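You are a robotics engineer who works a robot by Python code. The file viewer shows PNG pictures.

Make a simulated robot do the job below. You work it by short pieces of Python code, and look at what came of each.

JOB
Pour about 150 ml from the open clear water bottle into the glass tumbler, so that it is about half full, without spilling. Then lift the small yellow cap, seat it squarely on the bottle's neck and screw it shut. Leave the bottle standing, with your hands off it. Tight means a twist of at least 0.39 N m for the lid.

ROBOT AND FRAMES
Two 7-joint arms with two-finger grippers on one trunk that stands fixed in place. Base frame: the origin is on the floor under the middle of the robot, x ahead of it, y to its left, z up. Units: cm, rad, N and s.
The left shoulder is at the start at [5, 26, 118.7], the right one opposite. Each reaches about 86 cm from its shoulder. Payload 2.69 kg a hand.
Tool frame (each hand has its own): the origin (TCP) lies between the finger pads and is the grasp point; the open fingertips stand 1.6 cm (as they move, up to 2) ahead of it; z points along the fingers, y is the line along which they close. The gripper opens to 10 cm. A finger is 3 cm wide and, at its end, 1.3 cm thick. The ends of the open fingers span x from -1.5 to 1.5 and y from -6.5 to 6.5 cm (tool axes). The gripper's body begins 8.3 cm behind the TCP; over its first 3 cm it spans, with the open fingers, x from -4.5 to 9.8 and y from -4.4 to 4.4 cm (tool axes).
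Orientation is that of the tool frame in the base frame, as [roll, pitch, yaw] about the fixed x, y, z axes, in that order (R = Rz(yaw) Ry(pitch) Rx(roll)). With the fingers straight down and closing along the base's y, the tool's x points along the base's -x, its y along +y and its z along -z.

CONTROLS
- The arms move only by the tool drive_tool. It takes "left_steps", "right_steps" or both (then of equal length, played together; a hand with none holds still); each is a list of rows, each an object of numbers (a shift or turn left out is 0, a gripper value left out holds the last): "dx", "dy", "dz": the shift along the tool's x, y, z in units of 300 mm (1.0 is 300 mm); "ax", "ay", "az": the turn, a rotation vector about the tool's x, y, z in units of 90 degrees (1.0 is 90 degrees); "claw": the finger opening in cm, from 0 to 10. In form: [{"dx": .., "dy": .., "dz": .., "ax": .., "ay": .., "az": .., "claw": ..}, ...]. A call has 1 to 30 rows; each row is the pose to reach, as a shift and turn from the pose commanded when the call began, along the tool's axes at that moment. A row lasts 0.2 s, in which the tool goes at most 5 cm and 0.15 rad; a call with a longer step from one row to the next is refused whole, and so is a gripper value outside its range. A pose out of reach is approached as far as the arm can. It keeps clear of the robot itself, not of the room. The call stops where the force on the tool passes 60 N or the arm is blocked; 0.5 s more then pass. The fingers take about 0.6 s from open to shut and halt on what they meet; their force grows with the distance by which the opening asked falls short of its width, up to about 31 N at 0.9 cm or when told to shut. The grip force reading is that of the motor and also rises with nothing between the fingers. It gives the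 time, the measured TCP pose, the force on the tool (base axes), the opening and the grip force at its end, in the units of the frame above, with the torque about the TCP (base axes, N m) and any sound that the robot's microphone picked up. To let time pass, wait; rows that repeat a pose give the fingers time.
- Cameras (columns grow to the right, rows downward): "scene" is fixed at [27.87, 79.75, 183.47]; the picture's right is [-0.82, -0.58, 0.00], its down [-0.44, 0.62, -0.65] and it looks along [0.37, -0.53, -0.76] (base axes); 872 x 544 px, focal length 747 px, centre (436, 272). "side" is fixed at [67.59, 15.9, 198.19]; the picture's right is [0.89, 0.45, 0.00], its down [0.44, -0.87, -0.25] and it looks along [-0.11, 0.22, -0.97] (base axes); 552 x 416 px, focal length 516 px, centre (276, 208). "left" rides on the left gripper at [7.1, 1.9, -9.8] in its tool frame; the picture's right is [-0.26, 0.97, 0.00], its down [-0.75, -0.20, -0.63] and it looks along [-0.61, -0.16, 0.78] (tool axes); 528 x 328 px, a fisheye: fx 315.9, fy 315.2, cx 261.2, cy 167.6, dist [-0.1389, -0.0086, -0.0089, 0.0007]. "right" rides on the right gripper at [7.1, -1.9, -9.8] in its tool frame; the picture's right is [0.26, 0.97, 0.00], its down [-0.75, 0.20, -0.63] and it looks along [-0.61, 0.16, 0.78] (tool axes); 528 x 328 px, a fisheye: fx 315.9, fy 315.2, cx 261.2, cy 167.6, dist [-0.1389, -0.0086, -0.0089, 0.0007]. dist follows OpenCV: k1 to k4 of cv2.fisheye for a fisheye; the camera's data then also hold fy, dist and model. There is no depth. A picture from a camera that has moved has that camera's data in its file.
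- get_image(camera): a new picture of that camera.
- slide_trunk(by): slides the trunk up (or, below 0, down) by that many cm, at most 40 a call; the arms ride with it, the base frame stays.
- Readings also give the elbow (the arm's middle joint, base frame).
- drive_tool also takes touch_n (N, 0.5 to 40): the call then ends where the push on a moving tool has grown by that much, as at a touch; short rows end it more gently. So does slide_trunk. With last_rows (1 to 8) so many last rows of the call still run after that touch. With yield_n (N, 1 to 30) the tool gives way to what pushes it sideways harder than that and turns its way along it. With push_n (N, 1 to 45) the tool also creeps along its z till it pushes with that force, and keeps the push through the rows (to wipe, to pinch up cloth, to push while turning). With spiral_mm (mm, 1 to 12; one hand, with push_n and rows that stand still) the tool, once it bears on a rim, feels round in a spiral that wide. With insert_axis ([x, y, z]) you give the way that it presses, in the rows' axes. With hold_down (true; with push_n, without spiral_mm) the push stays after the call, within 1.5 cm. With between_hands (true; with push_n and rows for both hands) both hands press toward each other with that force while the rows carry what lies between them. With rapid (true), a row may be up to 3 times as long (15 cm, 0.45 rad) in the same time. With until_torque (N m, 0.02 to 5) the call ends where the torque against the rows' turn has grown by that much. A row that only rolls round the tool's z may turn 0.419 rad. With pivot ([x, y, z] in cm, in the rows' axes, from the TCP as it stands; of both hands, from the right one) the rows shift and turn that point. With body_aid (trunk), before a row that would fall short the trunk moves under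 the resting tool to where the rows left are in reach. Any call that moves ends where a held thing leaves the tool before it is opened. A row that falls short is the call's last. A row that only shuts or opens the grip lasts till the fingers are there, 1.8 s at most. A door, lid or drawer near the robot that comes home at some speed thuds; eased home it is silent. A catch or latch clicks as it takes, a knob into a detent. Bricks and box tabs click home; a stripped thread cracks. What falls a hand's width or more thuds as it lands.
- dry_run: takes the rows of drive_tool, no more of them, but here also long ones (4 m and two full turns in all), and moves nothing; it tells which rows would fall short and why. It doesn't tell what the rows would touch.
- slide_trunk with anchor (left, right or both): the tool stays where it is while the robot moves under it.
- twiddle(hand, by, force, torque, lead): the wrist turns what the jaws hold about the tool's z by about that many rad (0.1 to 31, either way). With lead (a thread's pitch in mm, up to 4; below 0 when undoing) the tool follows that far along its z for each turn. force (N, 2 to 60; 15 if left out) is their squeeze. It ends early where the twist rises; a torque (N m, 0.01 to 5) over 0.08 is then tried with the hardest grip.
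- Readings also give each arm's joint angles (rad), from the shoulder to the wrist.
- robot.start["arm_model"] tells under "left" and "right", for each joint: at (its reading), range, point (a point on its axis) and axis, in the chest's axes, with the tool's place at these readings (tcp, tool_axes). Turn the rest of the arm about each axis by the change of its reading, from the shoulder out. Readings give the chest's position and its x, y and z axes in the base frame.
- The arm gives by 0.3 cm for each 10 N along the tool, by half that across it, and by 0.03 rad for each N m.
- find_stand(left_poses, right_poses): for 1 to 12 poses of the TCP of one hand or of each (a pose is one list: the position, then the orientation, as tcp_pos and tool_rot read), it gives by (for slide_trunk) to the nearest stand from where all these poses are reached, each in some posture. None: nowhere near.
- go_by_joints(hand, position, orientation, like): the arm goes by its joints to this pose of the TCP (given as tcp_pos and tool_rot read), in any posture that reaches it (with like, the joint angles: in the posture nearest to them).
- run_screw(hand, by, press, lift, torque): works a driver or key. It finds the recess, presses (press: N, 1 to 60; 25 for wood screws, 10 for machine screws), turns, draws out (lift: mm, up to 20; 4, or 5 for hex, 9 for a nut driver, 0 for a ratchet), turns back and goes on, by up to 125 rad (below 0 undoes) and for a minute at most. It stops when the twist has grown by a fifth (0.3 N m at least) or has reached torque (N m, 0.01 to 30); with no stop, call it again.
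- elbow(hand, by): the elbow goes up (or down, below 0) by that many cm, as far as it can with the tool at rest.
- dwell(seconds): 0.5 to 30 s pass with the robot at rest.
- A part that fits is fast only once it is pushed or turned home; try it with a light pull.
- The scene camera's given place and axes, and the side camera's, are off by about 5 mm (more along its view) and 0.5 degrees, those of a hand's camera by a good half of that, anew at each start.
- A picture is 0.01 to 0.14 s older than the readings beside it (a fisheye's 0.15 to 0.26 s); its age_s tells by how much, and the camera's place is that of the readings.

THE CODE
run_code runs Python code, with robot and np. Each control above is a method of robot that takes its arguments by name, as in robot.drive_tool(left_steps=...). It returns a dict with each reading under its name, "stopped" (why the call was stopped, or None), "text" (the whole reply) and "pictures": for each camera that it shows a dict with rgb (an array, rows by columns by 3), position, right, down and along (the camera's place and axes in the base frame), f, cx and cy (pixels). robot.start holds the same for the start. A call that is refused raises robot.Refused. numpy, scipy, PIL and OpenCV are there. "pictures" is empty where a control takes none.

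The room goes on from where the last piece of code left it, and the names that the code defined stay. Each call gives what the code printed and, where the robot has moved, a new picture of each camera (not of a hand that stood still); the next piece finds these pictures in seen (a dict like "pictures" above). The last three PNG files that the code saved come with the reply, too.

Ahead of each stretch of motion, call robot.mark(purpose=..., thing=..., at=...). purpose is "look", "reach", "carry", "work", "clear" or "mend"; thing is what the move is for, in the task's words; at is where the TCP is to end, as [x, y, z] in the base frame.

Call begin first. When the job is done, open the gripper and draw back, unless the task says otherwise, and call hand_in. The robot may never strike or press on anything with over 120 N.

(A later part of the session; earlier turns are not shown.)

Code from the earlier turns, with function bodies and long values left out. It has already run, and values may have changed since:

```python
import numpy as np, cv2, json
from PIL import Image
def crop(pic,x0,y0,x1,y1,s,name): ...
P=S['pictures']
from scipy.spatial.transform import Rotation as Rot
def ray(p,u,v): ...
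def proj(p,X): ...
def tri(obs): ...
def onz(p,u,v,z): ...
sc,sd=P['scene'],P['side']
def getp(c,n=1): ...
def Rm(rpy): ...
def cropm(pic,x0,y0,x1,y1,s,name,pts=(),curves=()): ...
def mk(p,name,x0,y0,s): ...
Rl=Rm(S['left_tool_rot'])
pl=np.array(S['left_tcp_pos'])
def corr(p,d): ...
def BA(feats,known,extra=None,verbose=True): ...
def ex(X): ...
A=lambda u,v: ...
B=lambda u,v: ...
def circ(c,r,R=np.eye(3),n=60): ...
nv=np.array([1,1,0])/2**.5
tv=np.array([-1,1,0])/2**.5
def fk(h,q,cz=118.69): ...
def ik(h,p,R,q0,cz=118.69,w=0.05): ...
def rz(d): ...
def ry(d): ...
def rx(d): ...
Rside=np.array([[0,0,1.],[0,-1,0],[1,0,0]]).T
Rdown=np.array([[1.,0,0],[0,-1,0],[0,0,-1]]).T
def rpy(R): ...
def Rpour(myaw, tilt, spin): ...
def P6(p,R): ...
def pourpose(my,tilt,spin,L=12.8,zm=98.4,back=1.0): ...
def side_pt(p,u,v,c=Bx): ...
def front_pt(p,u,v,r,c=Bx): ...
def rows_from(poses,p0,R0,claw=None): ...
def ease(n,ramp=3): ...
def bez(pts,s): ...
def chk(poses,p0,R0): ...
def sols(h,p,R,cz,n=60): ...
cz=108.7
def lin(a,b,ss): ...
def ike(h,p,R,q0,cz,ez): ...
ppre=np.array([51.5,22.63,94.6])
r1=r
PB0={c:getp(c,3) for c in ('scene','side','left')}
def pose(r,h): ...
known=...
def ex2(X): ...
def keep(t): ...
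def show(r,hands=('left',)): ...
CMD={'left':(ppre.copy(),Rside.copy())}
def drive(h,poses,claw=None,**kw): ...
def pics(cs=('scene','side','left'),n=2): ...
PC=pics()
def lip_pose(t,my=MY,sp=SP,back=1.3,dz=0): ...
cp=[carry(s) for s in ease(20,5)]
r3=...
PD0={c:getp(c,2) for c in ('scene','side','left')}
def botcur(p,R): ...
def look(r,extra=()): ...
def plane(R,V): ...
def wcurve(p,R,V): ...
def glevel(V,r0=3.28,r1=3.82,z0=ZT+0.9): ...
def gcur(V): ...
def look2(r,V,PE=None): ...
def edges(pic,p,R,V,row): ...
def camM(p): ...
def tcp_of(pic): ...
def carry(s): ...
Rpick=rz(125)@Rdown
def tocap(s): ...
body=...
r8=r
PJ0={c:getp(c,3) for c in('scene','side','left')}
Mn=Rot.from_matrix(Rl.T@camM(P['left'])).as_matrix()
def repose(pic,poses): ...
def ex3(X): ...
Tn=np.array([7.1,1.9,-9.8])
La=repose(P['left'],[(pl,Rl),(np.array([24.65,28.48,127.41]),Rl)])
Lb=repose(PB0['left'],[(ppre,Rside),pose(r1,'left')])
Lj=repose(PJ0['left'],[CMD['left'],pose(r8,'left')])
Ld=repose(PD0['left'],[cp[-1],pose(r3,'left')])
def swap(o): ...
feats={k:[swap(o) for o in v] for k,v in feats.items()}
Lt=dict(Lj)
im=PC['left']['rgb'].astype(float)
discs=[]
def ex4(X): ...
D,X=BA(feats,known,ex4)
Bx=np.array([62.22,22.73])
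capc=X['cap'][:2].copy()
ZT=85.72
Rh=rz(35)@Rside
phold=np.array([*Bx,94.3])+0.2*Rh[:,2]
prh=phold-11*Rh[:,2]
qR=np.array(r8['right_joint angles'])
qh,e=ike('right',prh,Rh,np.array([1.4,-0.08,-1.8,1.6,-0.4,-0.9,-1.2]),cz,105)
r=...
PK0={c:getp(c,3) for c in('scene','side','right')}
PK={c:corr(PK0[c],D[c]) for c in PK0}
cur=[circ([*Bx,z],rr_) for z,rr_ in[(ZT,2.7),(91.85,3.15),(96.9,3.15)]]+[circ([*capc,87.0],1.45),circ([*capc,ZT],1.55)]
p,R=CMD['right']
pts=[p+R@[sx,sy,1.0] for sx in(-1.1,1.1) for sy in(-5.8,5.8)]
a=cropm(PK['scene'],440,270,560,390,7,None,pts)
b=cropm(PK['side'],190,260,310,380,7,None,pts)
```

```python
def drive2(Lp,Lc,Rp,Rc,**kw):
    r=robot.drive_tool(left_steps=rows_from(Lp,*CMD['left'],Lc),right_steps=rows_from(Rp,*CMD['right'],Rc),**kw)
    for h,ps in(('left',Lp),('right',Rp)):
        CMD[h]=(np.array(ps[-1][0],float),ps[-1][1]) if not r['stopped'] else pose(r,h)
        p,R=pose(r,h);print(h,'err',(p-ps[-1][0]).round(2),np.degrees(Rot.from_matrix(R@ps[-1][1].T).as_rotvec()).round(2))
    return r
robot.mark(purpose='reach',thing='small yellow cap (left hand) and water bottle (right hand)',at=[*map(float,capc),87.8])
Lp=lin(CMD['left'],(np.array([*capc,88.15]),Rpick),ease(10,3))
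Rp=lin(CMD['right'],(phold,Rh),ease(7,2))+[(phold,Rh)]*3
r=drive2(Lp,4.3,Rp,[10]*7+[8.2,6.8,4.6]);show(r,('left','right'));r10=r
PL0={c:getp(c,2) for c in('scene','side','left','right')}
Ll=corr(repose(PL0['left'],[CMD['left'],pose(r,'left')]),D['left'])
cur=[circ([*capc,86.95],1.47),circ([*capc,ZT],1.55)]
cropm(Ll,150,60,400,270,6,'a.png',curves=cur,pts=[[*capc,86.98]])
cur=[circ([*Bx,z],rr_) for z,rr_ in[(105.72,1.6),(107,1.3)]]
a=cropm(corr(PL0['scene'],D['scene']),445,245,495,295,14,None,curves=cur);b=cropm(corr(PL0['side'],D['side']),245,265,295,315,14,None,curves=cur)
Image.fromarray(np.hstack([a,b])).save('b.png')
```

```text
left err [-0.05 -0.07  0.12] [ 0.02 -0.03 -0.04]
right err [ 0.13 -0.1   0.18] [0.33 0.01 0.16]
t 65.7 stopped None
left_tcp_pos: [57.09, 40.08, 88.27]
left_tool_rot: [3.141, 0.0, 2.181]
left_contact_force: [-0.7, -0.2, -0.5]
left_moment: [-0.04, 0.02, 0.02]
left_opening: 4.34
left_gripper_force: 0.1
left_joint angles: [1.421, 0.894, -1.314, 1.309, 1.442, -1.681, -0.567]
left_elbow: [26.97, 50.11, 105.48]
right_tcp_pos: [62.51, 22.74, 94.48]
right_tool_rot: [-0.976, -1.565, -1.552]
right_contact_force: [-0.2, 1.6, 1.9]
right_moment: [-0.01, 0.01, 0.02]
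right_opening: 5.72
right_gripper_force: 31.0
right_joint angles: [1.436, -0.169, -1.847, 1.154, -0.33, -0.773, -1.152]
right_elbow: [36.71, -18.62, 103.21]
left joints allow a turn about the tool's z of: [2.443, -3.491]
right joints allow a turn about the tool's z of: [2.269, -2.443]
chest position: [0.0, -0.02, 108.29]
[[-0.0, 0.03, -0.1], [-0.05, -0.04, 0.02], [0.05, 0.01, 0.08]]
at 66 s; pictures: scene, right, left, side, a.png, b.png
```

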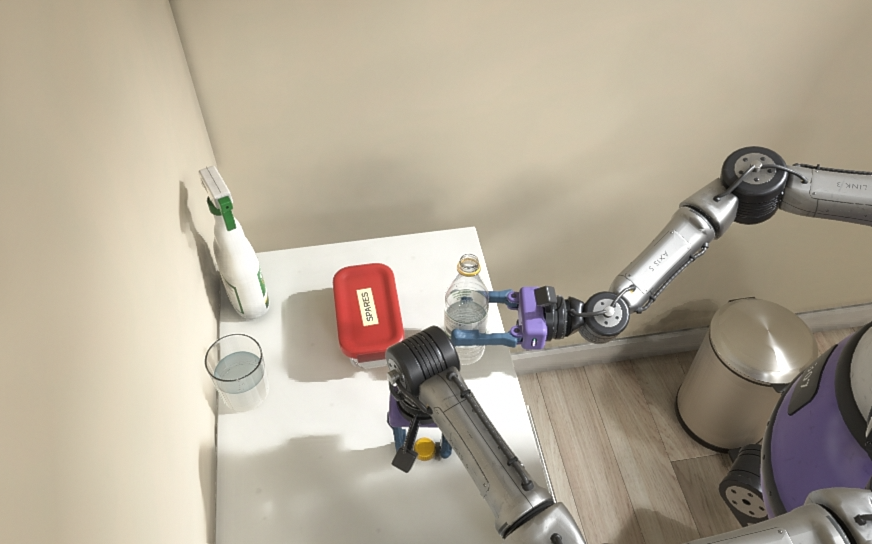

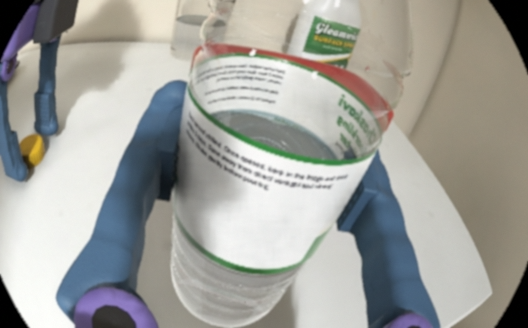

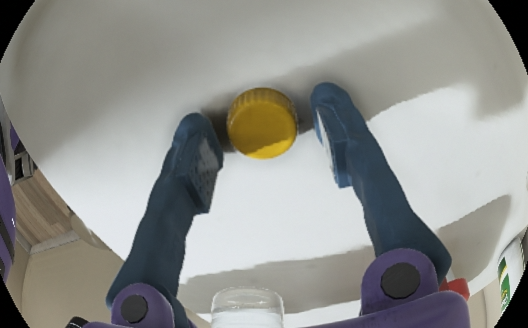

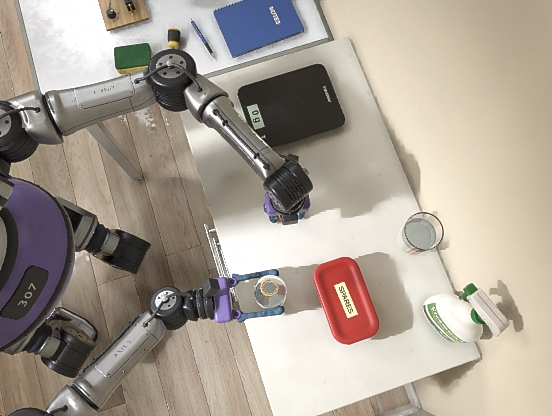

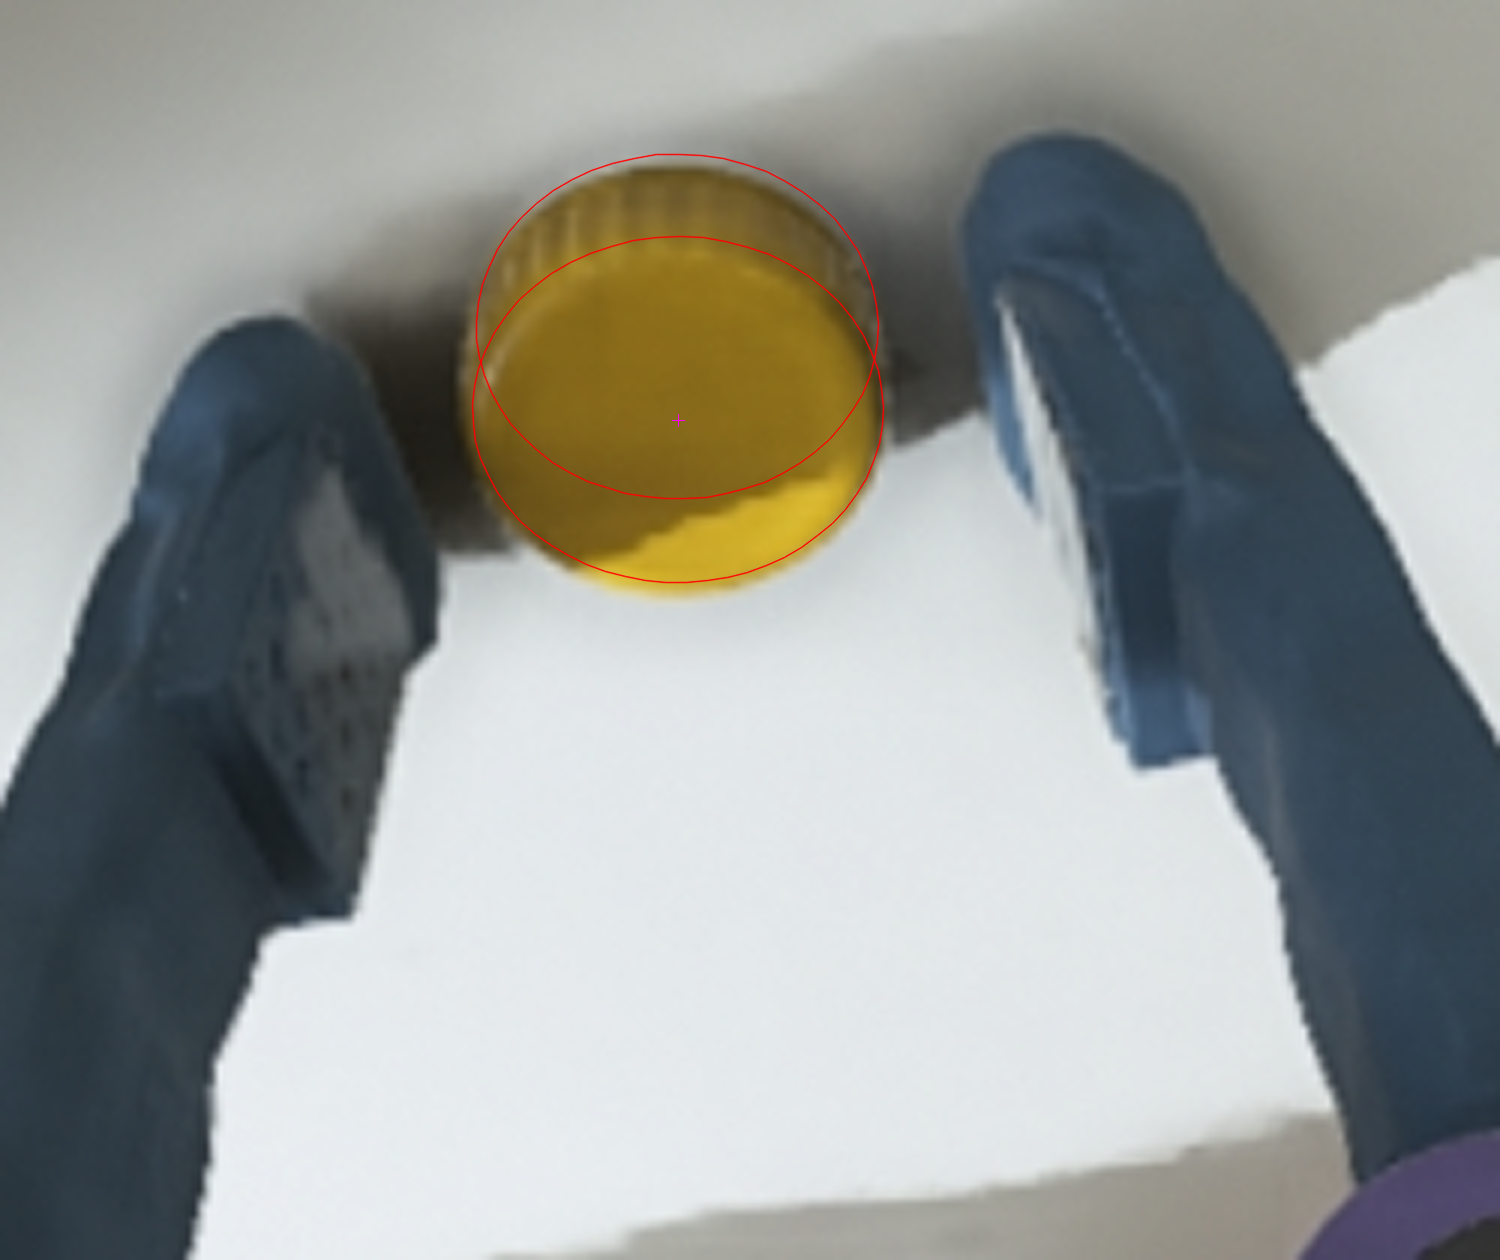

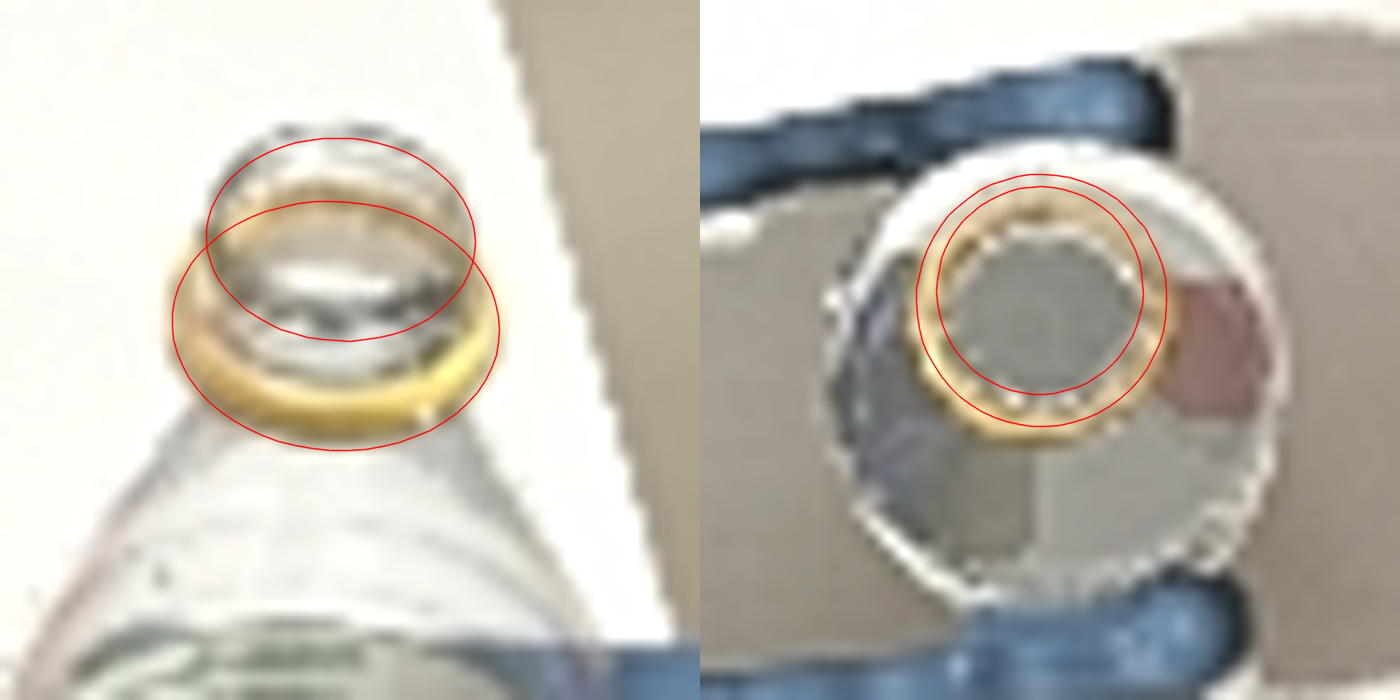

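```python
p0,R0=CMD['left']
r=drive('left',[(p0-[0,0,0.1*(i+1)],R0) for i in range(8)],touch_n=2);show(r);r11=r
PM0={c:getp(c,2) for c in('left',)}
Lm_=repose(PM0['left'],[pose(r,'left')]);Lm=corr(Lm_,D['left']);print(Lm_['tcp'][0])
Ltc=corr(Lt,D['left'])
def toolpic(pic): q=dict(Ltc);q['rgb']=pic['rgb'];return q
cur=[circ([0,0,1.97-1.23],1.47),circ([0,0,1.97],1.55)]
cropm(toolpic(Lm),150,60,400,270,6,'a.png',curves=cur,pts=[[sx,sy,1.35] for sx in(-1,1) for sy in(-2.7,2.7)])
```

```text
err [-0.   -0.02  0.77] [ 0.02 -0.03 -0.04]
t 67.0 stopped stopped in row 4 (left hand): the force on the tool changed by as much as was asked; the commanded pose now lies on the row's line, as far along as the tool got
left_tcp_pos: [57.14, 40.13, 88.12]
left_tool_rot: [3.141, 0.0, 2.181]
left_contact_force: [0.5, 1.5, -0.5]
left_moment: [-0.02, -0.02, -0.01]
left_opening: 4.34
left_gripper_force: 0.0
left_joint angles: [1.417, 0.895, -1.314, 1.309, 1.44, -1.677, -0.567]
left_elbow: [26.9, 50.37, 105.19]
left joints allow a turn about the tool's z of: [2.443, -3.491]
chest position: [0.0, -0.02, 108.28]
stopped in row 4 (left hand): the force on the tool changed by as much as was asked; the commanded pose now lies on the row's line, as far along as the tool got
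[[-0.05, 0.02, 0.04], [0.05, -0.02, -0.04]]
[57.18544707 40.10963571 88.08219684]
at 67 s; pictures: scene, right, side, a.png
```

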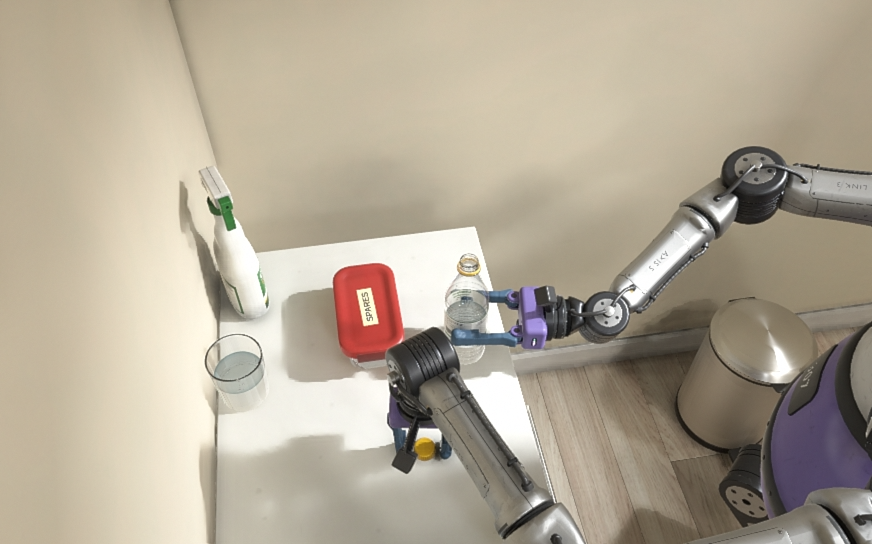

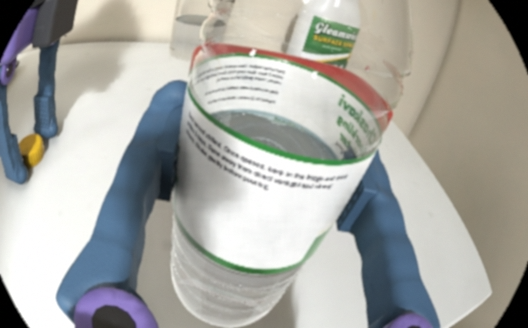

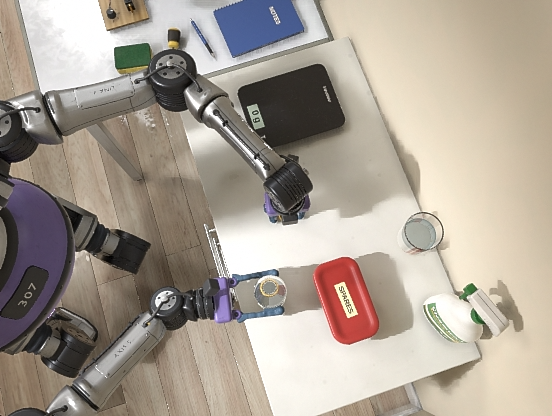

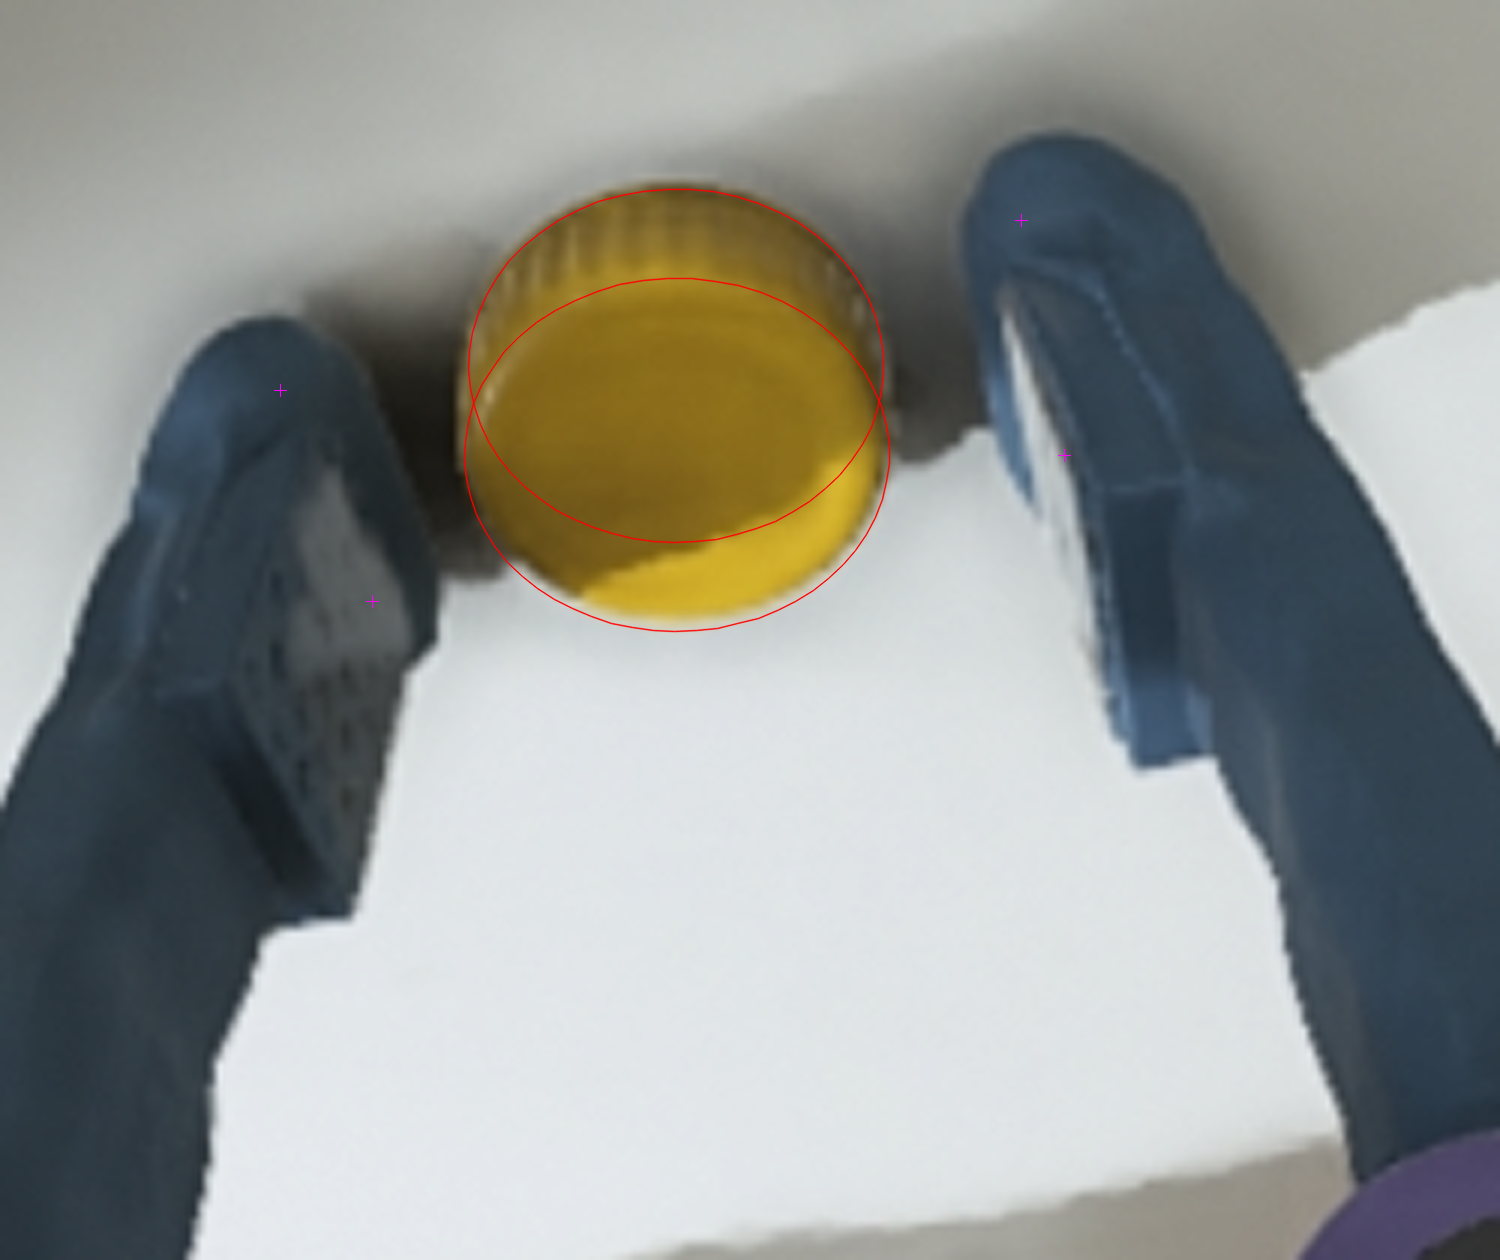

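```python
PN=pics(('scene','right'),3)
a=cropm(PN['scene'],385,415,465,485,11,None);b=cropm(PN['right'],0,115,80,185,11,None)
Image.fromarray(np.hstack([a,b])).save('a.png')
```

```text
at 67 s; pictures: a.png
```

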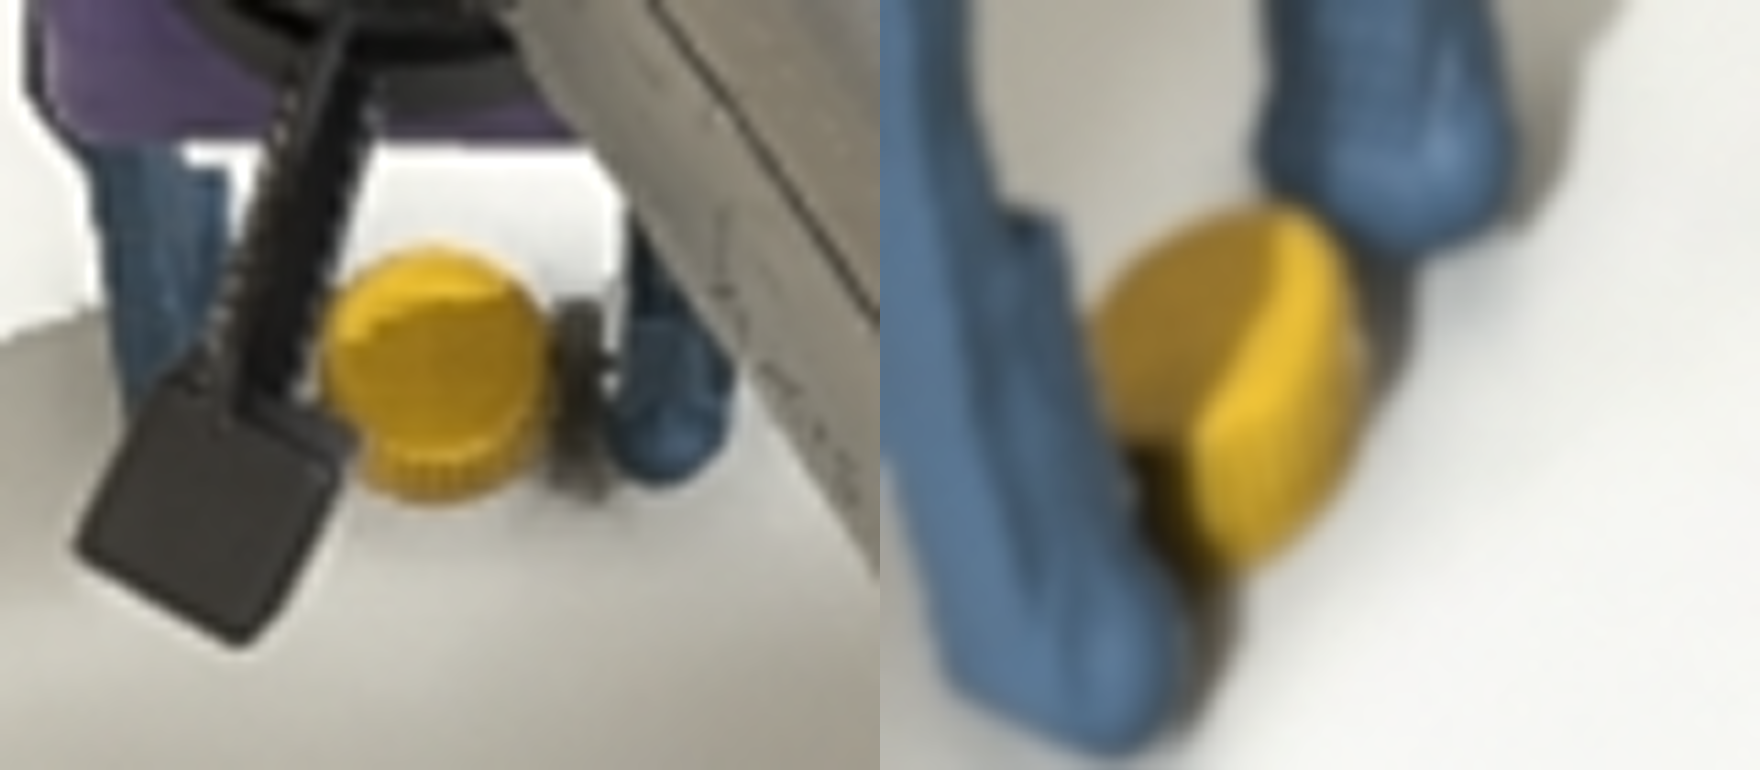

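```python
CMD['left']=(np.array([*capc,88.03]),Rpick)
r=drive('left',[CMD['left']]*2,[3.4,2.0]);show(r);r12=r
PO=getp('left',3)
cur=[circ([0,0,2.05-1.23],1.47),circ([0,0,2.05],1.55)]
cropm(toolpic(PO),180,60,370,220,8,'a.png',curves=cur)
# neck position from the fixed cameras
def ringfit(pic,c0,z,rad=1.45):
    im=pic['rgb'].astype(float);y=(im[...,0]-im[...,2])/(im.sum(2)/3+20)
    from scipy.ndimage import map_coordinates,gaussian_filter
    y=gaussian_filter(np.clip(y,0.12,0.4),0.8)
    from scipy.optimize import minimize
    def f(c):
        q=proj(pic,circ([c[0],c[1],z],rad,n=120));return -map_coordinates(y,[q[:,1]-.5,q[:,0]-.5],order=3,prefilter=False).mean()
    return minimize(f,c0,method='Nelder-Mead',options=dict(initial_simplex=np.array(c0)+np.array([[0,0],[.2,0],[0,-.2]]))).x
for nm,PP in(('start',P),('set down',PJ0),('prehold',PK0),('held',PL0),('now',{c:getp(c,3) for c in('scene','side')})):
    print(nm,[ringfit(corr(PP[c],D[c]),Bx,105.72).round(2) for c in('scene','side')])
```

```text
err [ 0.04  0.07 -0.08] [ 0.02 -0.03 -0.04]
t 67.9 stopped None
left_tcp_pos: [57.18, 40.22, 87.95]
left_tool_rot: [3.141, 0.0, 2.181]
left_contact_force: [-0.1, 0.6, 0.4]
left_mean force: [0.24, 0.0, 0.13]
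left_moment: [-0.01, 0.02, 0.01]
left_opening: 3.17
left_gripper_force: 31.0
left_joint angles: [1.417, 0.894, -1.312, 1.306, 1.44, -1.677, -0.569]
left_elbow: [27.08, 50.41, 105.42]
left joints allow a turn about the tool's z of: [2.443, -3.491]
chest position: [0.0, -0.02, 108.28]
start [array([62.16, 22.82]), array([62.21, 22.72])]
set down [array([62.22, 22.8 ]), array([62.27, 22.72])]
prehold [array([62.19, 22.8 ]), array([62.22, 22.72])]
held [array([62.32, 22.6 ]), array([62.4 , 22.53])]
now [array([62.33, 22.59]), array([62.41, 22.51])]
at 68 s; pictures: scene, right, left, side, a.png
```

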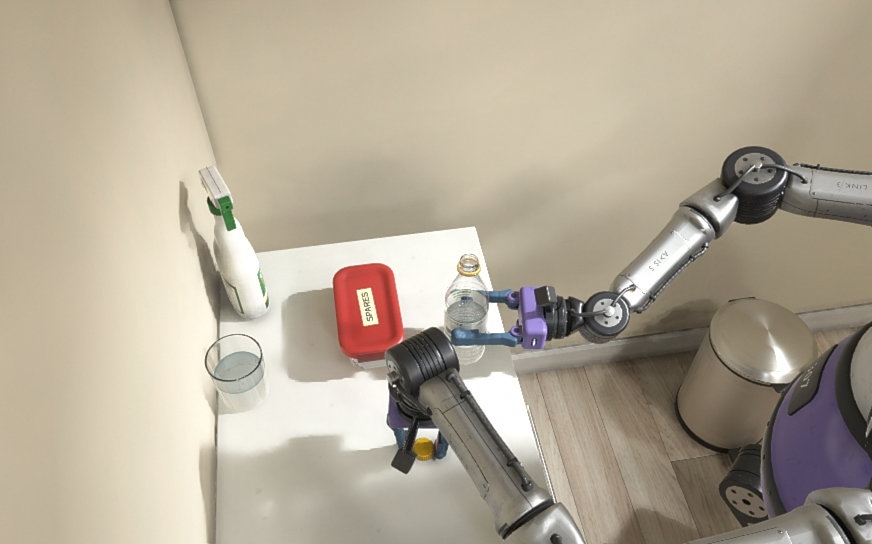

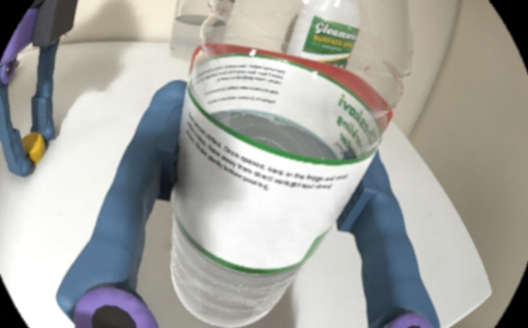

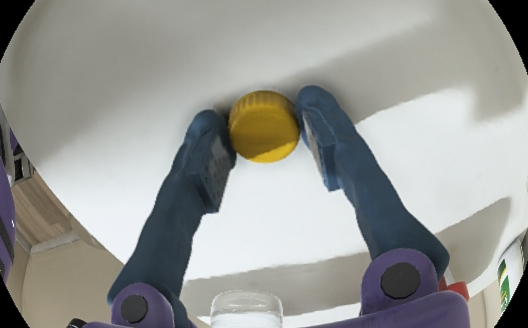

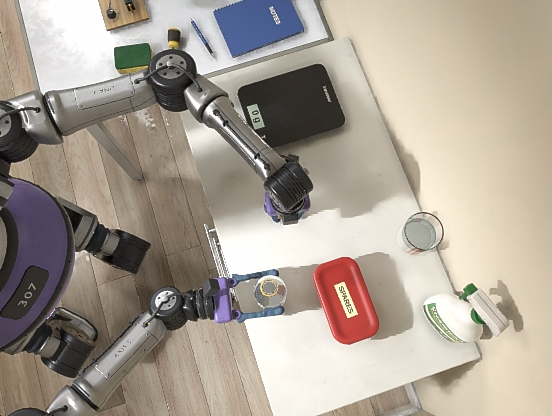

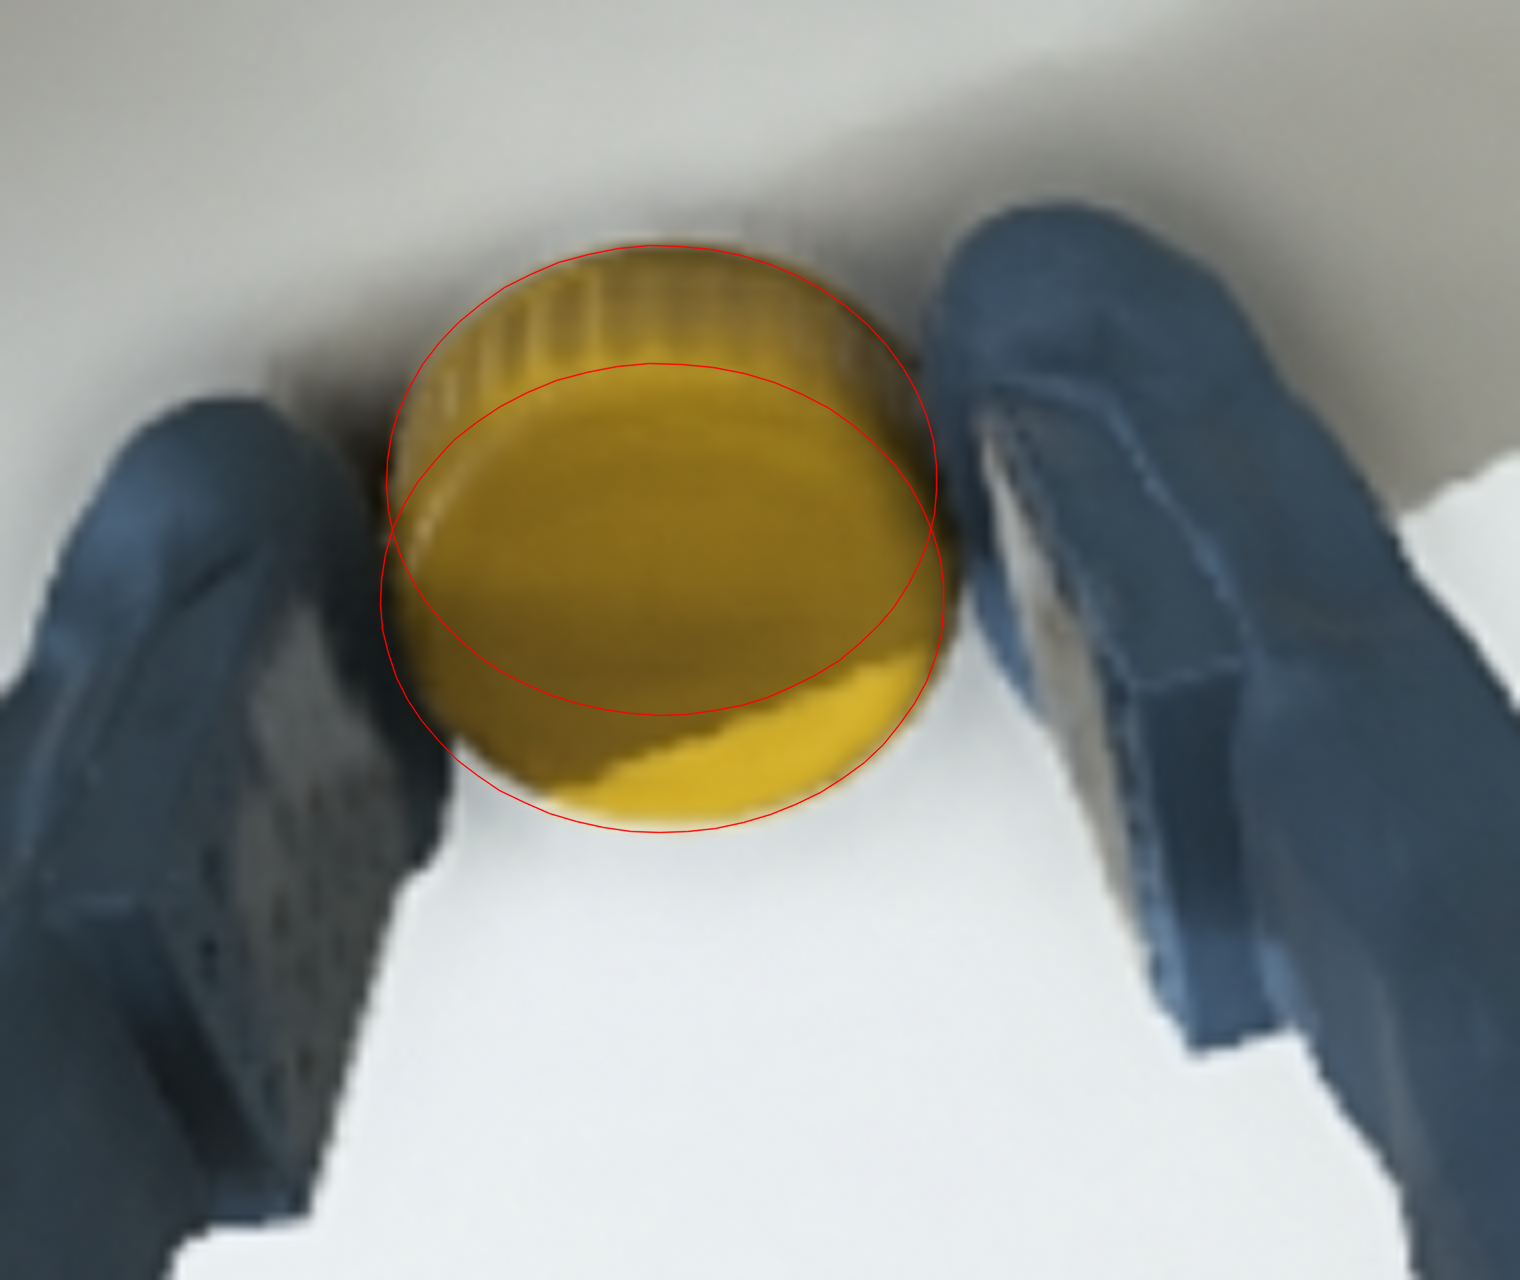

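```python
Nk=np.array([62.38,22.54]);YS=285
pov=np.array([*Nk,111.0]);p0=CMD['left'][0]
path=[(bez([p0,p0+[0,0,16],np.array([57.5,38,115]),np.array([61.5,25.5,113]),pov],s),rz(125+(YS-125)*np.clip((s-.03)/.97,0,1))@Rdown) for s in ease(23,3)]
print(chk(path,*CMD['left']));print([p.round(1).tolist() for p,R in path[::2]])
scr=[(np.array([*Nk,108.5]),rz(YS-a)@Rdown) for a in(0,50,100,150,200,250,290)]
t=robot.dry_run(left_steps=rows_from(path+scr,*CMD['left']))['text'];print(t)
q=np.array(r12['left_joint angles'])
for i,(p,R) in enumerate(path+scr):
    q,e=ik('left',p,R,q,108.3)
    if i>14: print(q.round(2),round(e,2),fk('left',q,108.3)[2][3].round())
if 'every row' in t:
    robot.mark(purpose='carry',thing='small yellow cap onto the bottle\'s neck',at=[*map(float,Nk),108.6])
    r=drive('left',path);show(r,('left','right'));r13=r
```

```text
(np.float64(2.86), 0.14394468057685292)
[[57.1, 40.1, 88.8], [57.2, 40.1, 92.6], [57.3, 39.6, 98.2], [57.5, 38.7, 102.8], [57.9, 37.2, 106.5], [58.5, 35.2, 109.3], [59.3, 32.7, 111.1], [60.1, 30.0, 112.1], [60.9, 27.3, 112.3], [61.7, 24.8, 111.9], [62.2, 23.1, 111.3], [62.4, 22.5, 111.0]]
every row is in reach
[ 1.93  0.46 -1.43  0.86  1.63 -2.    1.48] 0.0 [ 33.  39. 119.]
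[ 1.93  0.43 -1.43  0.83  1.63 -2.    1.63] 0.0 [ 34.  38. 119.]
[ 1.93  0.39 -1.44  0.81  1.63 -1.99  1.78] 0.0 [ 34.  37. 119.]
[ 1.92  0.36 -1.44  0.78  1.63 -1.98  1.93] 0.0 [ 35.  36. 119.]
[ 1.92  0.34 -1.44  0.76  1.63 -1.97  2.08] 0.0 [ 35.  35. 119.]
[ 1.91  0.32 -1.44  0.75  1.63 -1.97  2.19] 0.0 [ 35.  34. 119.]
[ 1.91  0.31 -1.45  0.75  1.63 -1.96  2.26] 0.0 [ 35.  34. 119.]
[ 1.91  0.31 -1.45  0.75  1.63 -1.96  2.3 ] 0.0 [ 35.  34. 119.]
[ 1.87  0.35 -1.45  0.83  1.63 -1.92  2.34] 0.0 [ 35.  35. 118.]
[ 1.86  0.35 -1.44  0.83  1.62 -1.93  1.47] 0.0 [ 35.  35. 118.]
[ 1.86  0.35 -1.43  0.83  1.62 -1.93  0.6 ] 0.0 [ 35.  35. 118.]
[ 1.86  0.35 -1.42  0.83  1.61 -1.93 -0.28] 0.0 [ 35.  35. 118.]
[ 1.86  0.35 -1.42  0.83  1.61 -1.94 -1.15] 0.0 [ 35.  35. 118.]
[ 1.85  0.35 -1.41  0.83  1.6  -1.94 -2.02] 0.0 [ 35.  35. 117.]
[ 1.85  0.35 -1.41  0.83  1.6  -1.94 -2.72] 0.0 [ 35.  35. 117.]
err [ 0.08  0.   -0.03] [-0.32 -0.12 -0.  ]
t 73.0 stopped None
left_tcp_pos: [62.46, 22.54, 110.97]
left_tool_rot: [-3.141, -0.006, -1.309]
left_contact_force: [0.0, -0.1, -0.5]
left_moment: [0.0, -0.02, 0.01]
left_opening: 3.11
left_gripper_force: 29.2
left_joint angles: [1.97, 0.311, -1.613, 0.74, 1.777, -1.901, 2.292]
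left_elbow: [34.77, 34.13, 120.58]
right_tcp_pos: [62.54, 22.71, 94.47]
right_tool_rot: [-0.727, -1.569, -1.802]
right_contact_force: [0.4, -0.1, 0.4]
right_moment: [0.0, 0.0, -0.06]
right_opening: 5.72
right_gripper_force: 31.1
right_joint angles: [1.436, -0.168, -1.847, 1.155, -0.33, -0.775, -1.154]
right_elbow: [36.94, -18.44, 103.22]
left joints allow a turn about the tool's z of: [5.236, -0.698]
chest position: [0.02, -0.01, 108.28]
at 73 s; pictures: scene, right, left, side
```

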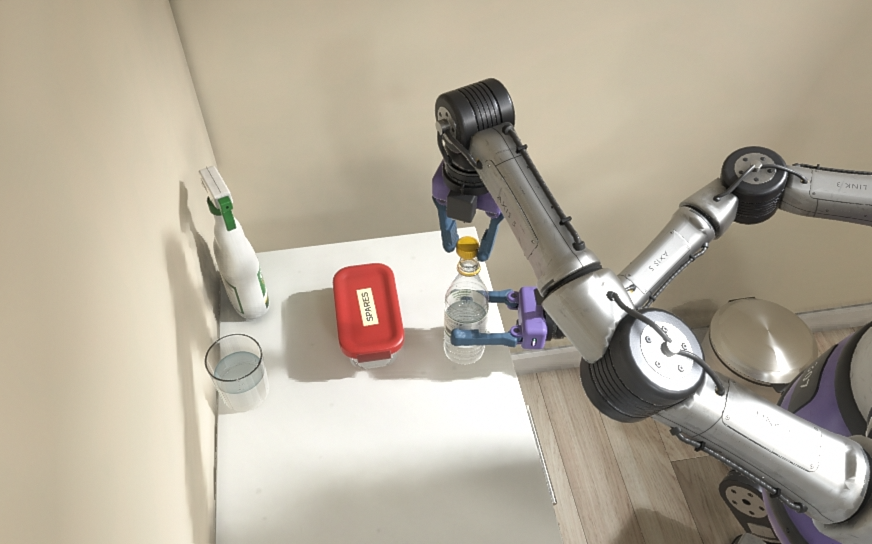

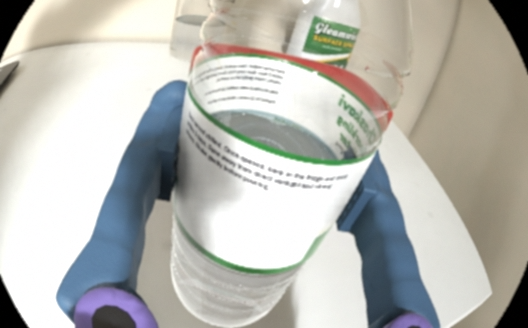

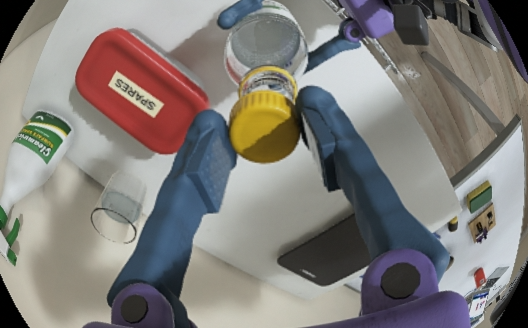

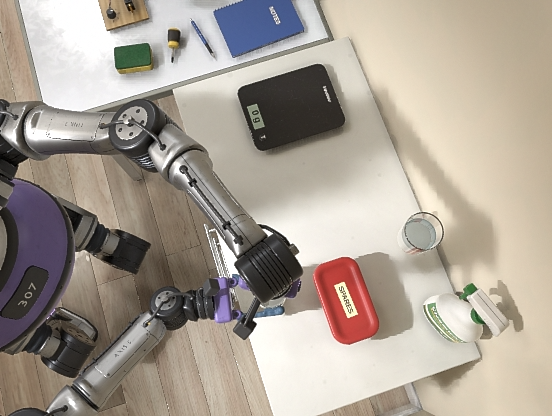

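```python
PP0={c:getp(c,3) for c in('scene','left')}
capcur=[circ([0,0,2.05-1.2],1.47),circ([0,0,2.05],1.55)]
cur=capcur+[circ([0,0,111-z],rr_) for z,rr_ in[(105.6,1.62),(107.1,1.27)]]
a=cropm(toolpic(PP0['left']),220,55,315,170,9,None,curves=cur);b=cropm(toolpic(PP0['left']),220,55,315,170,9,None)
Image.fromarray(np.hstack([a,b])).save('a.png')
s2=corr(PP0['scene'],D['scene'])
cur=[circ([*Nk,z],rr_) for z,rr_ in[(105.6,1.62),(107.1,1.27),(108.95,1.55),(110.15,1.47)]]
a=cropm(s2,442,225,494,285,16,None,curves=cur);b=cropm(s2,442,225,494,285,16,None)
Image.fromarray(np.hstack([a,b])).save('b.png')
```

```text
at 73 s; pictures: a.png, b.png
```

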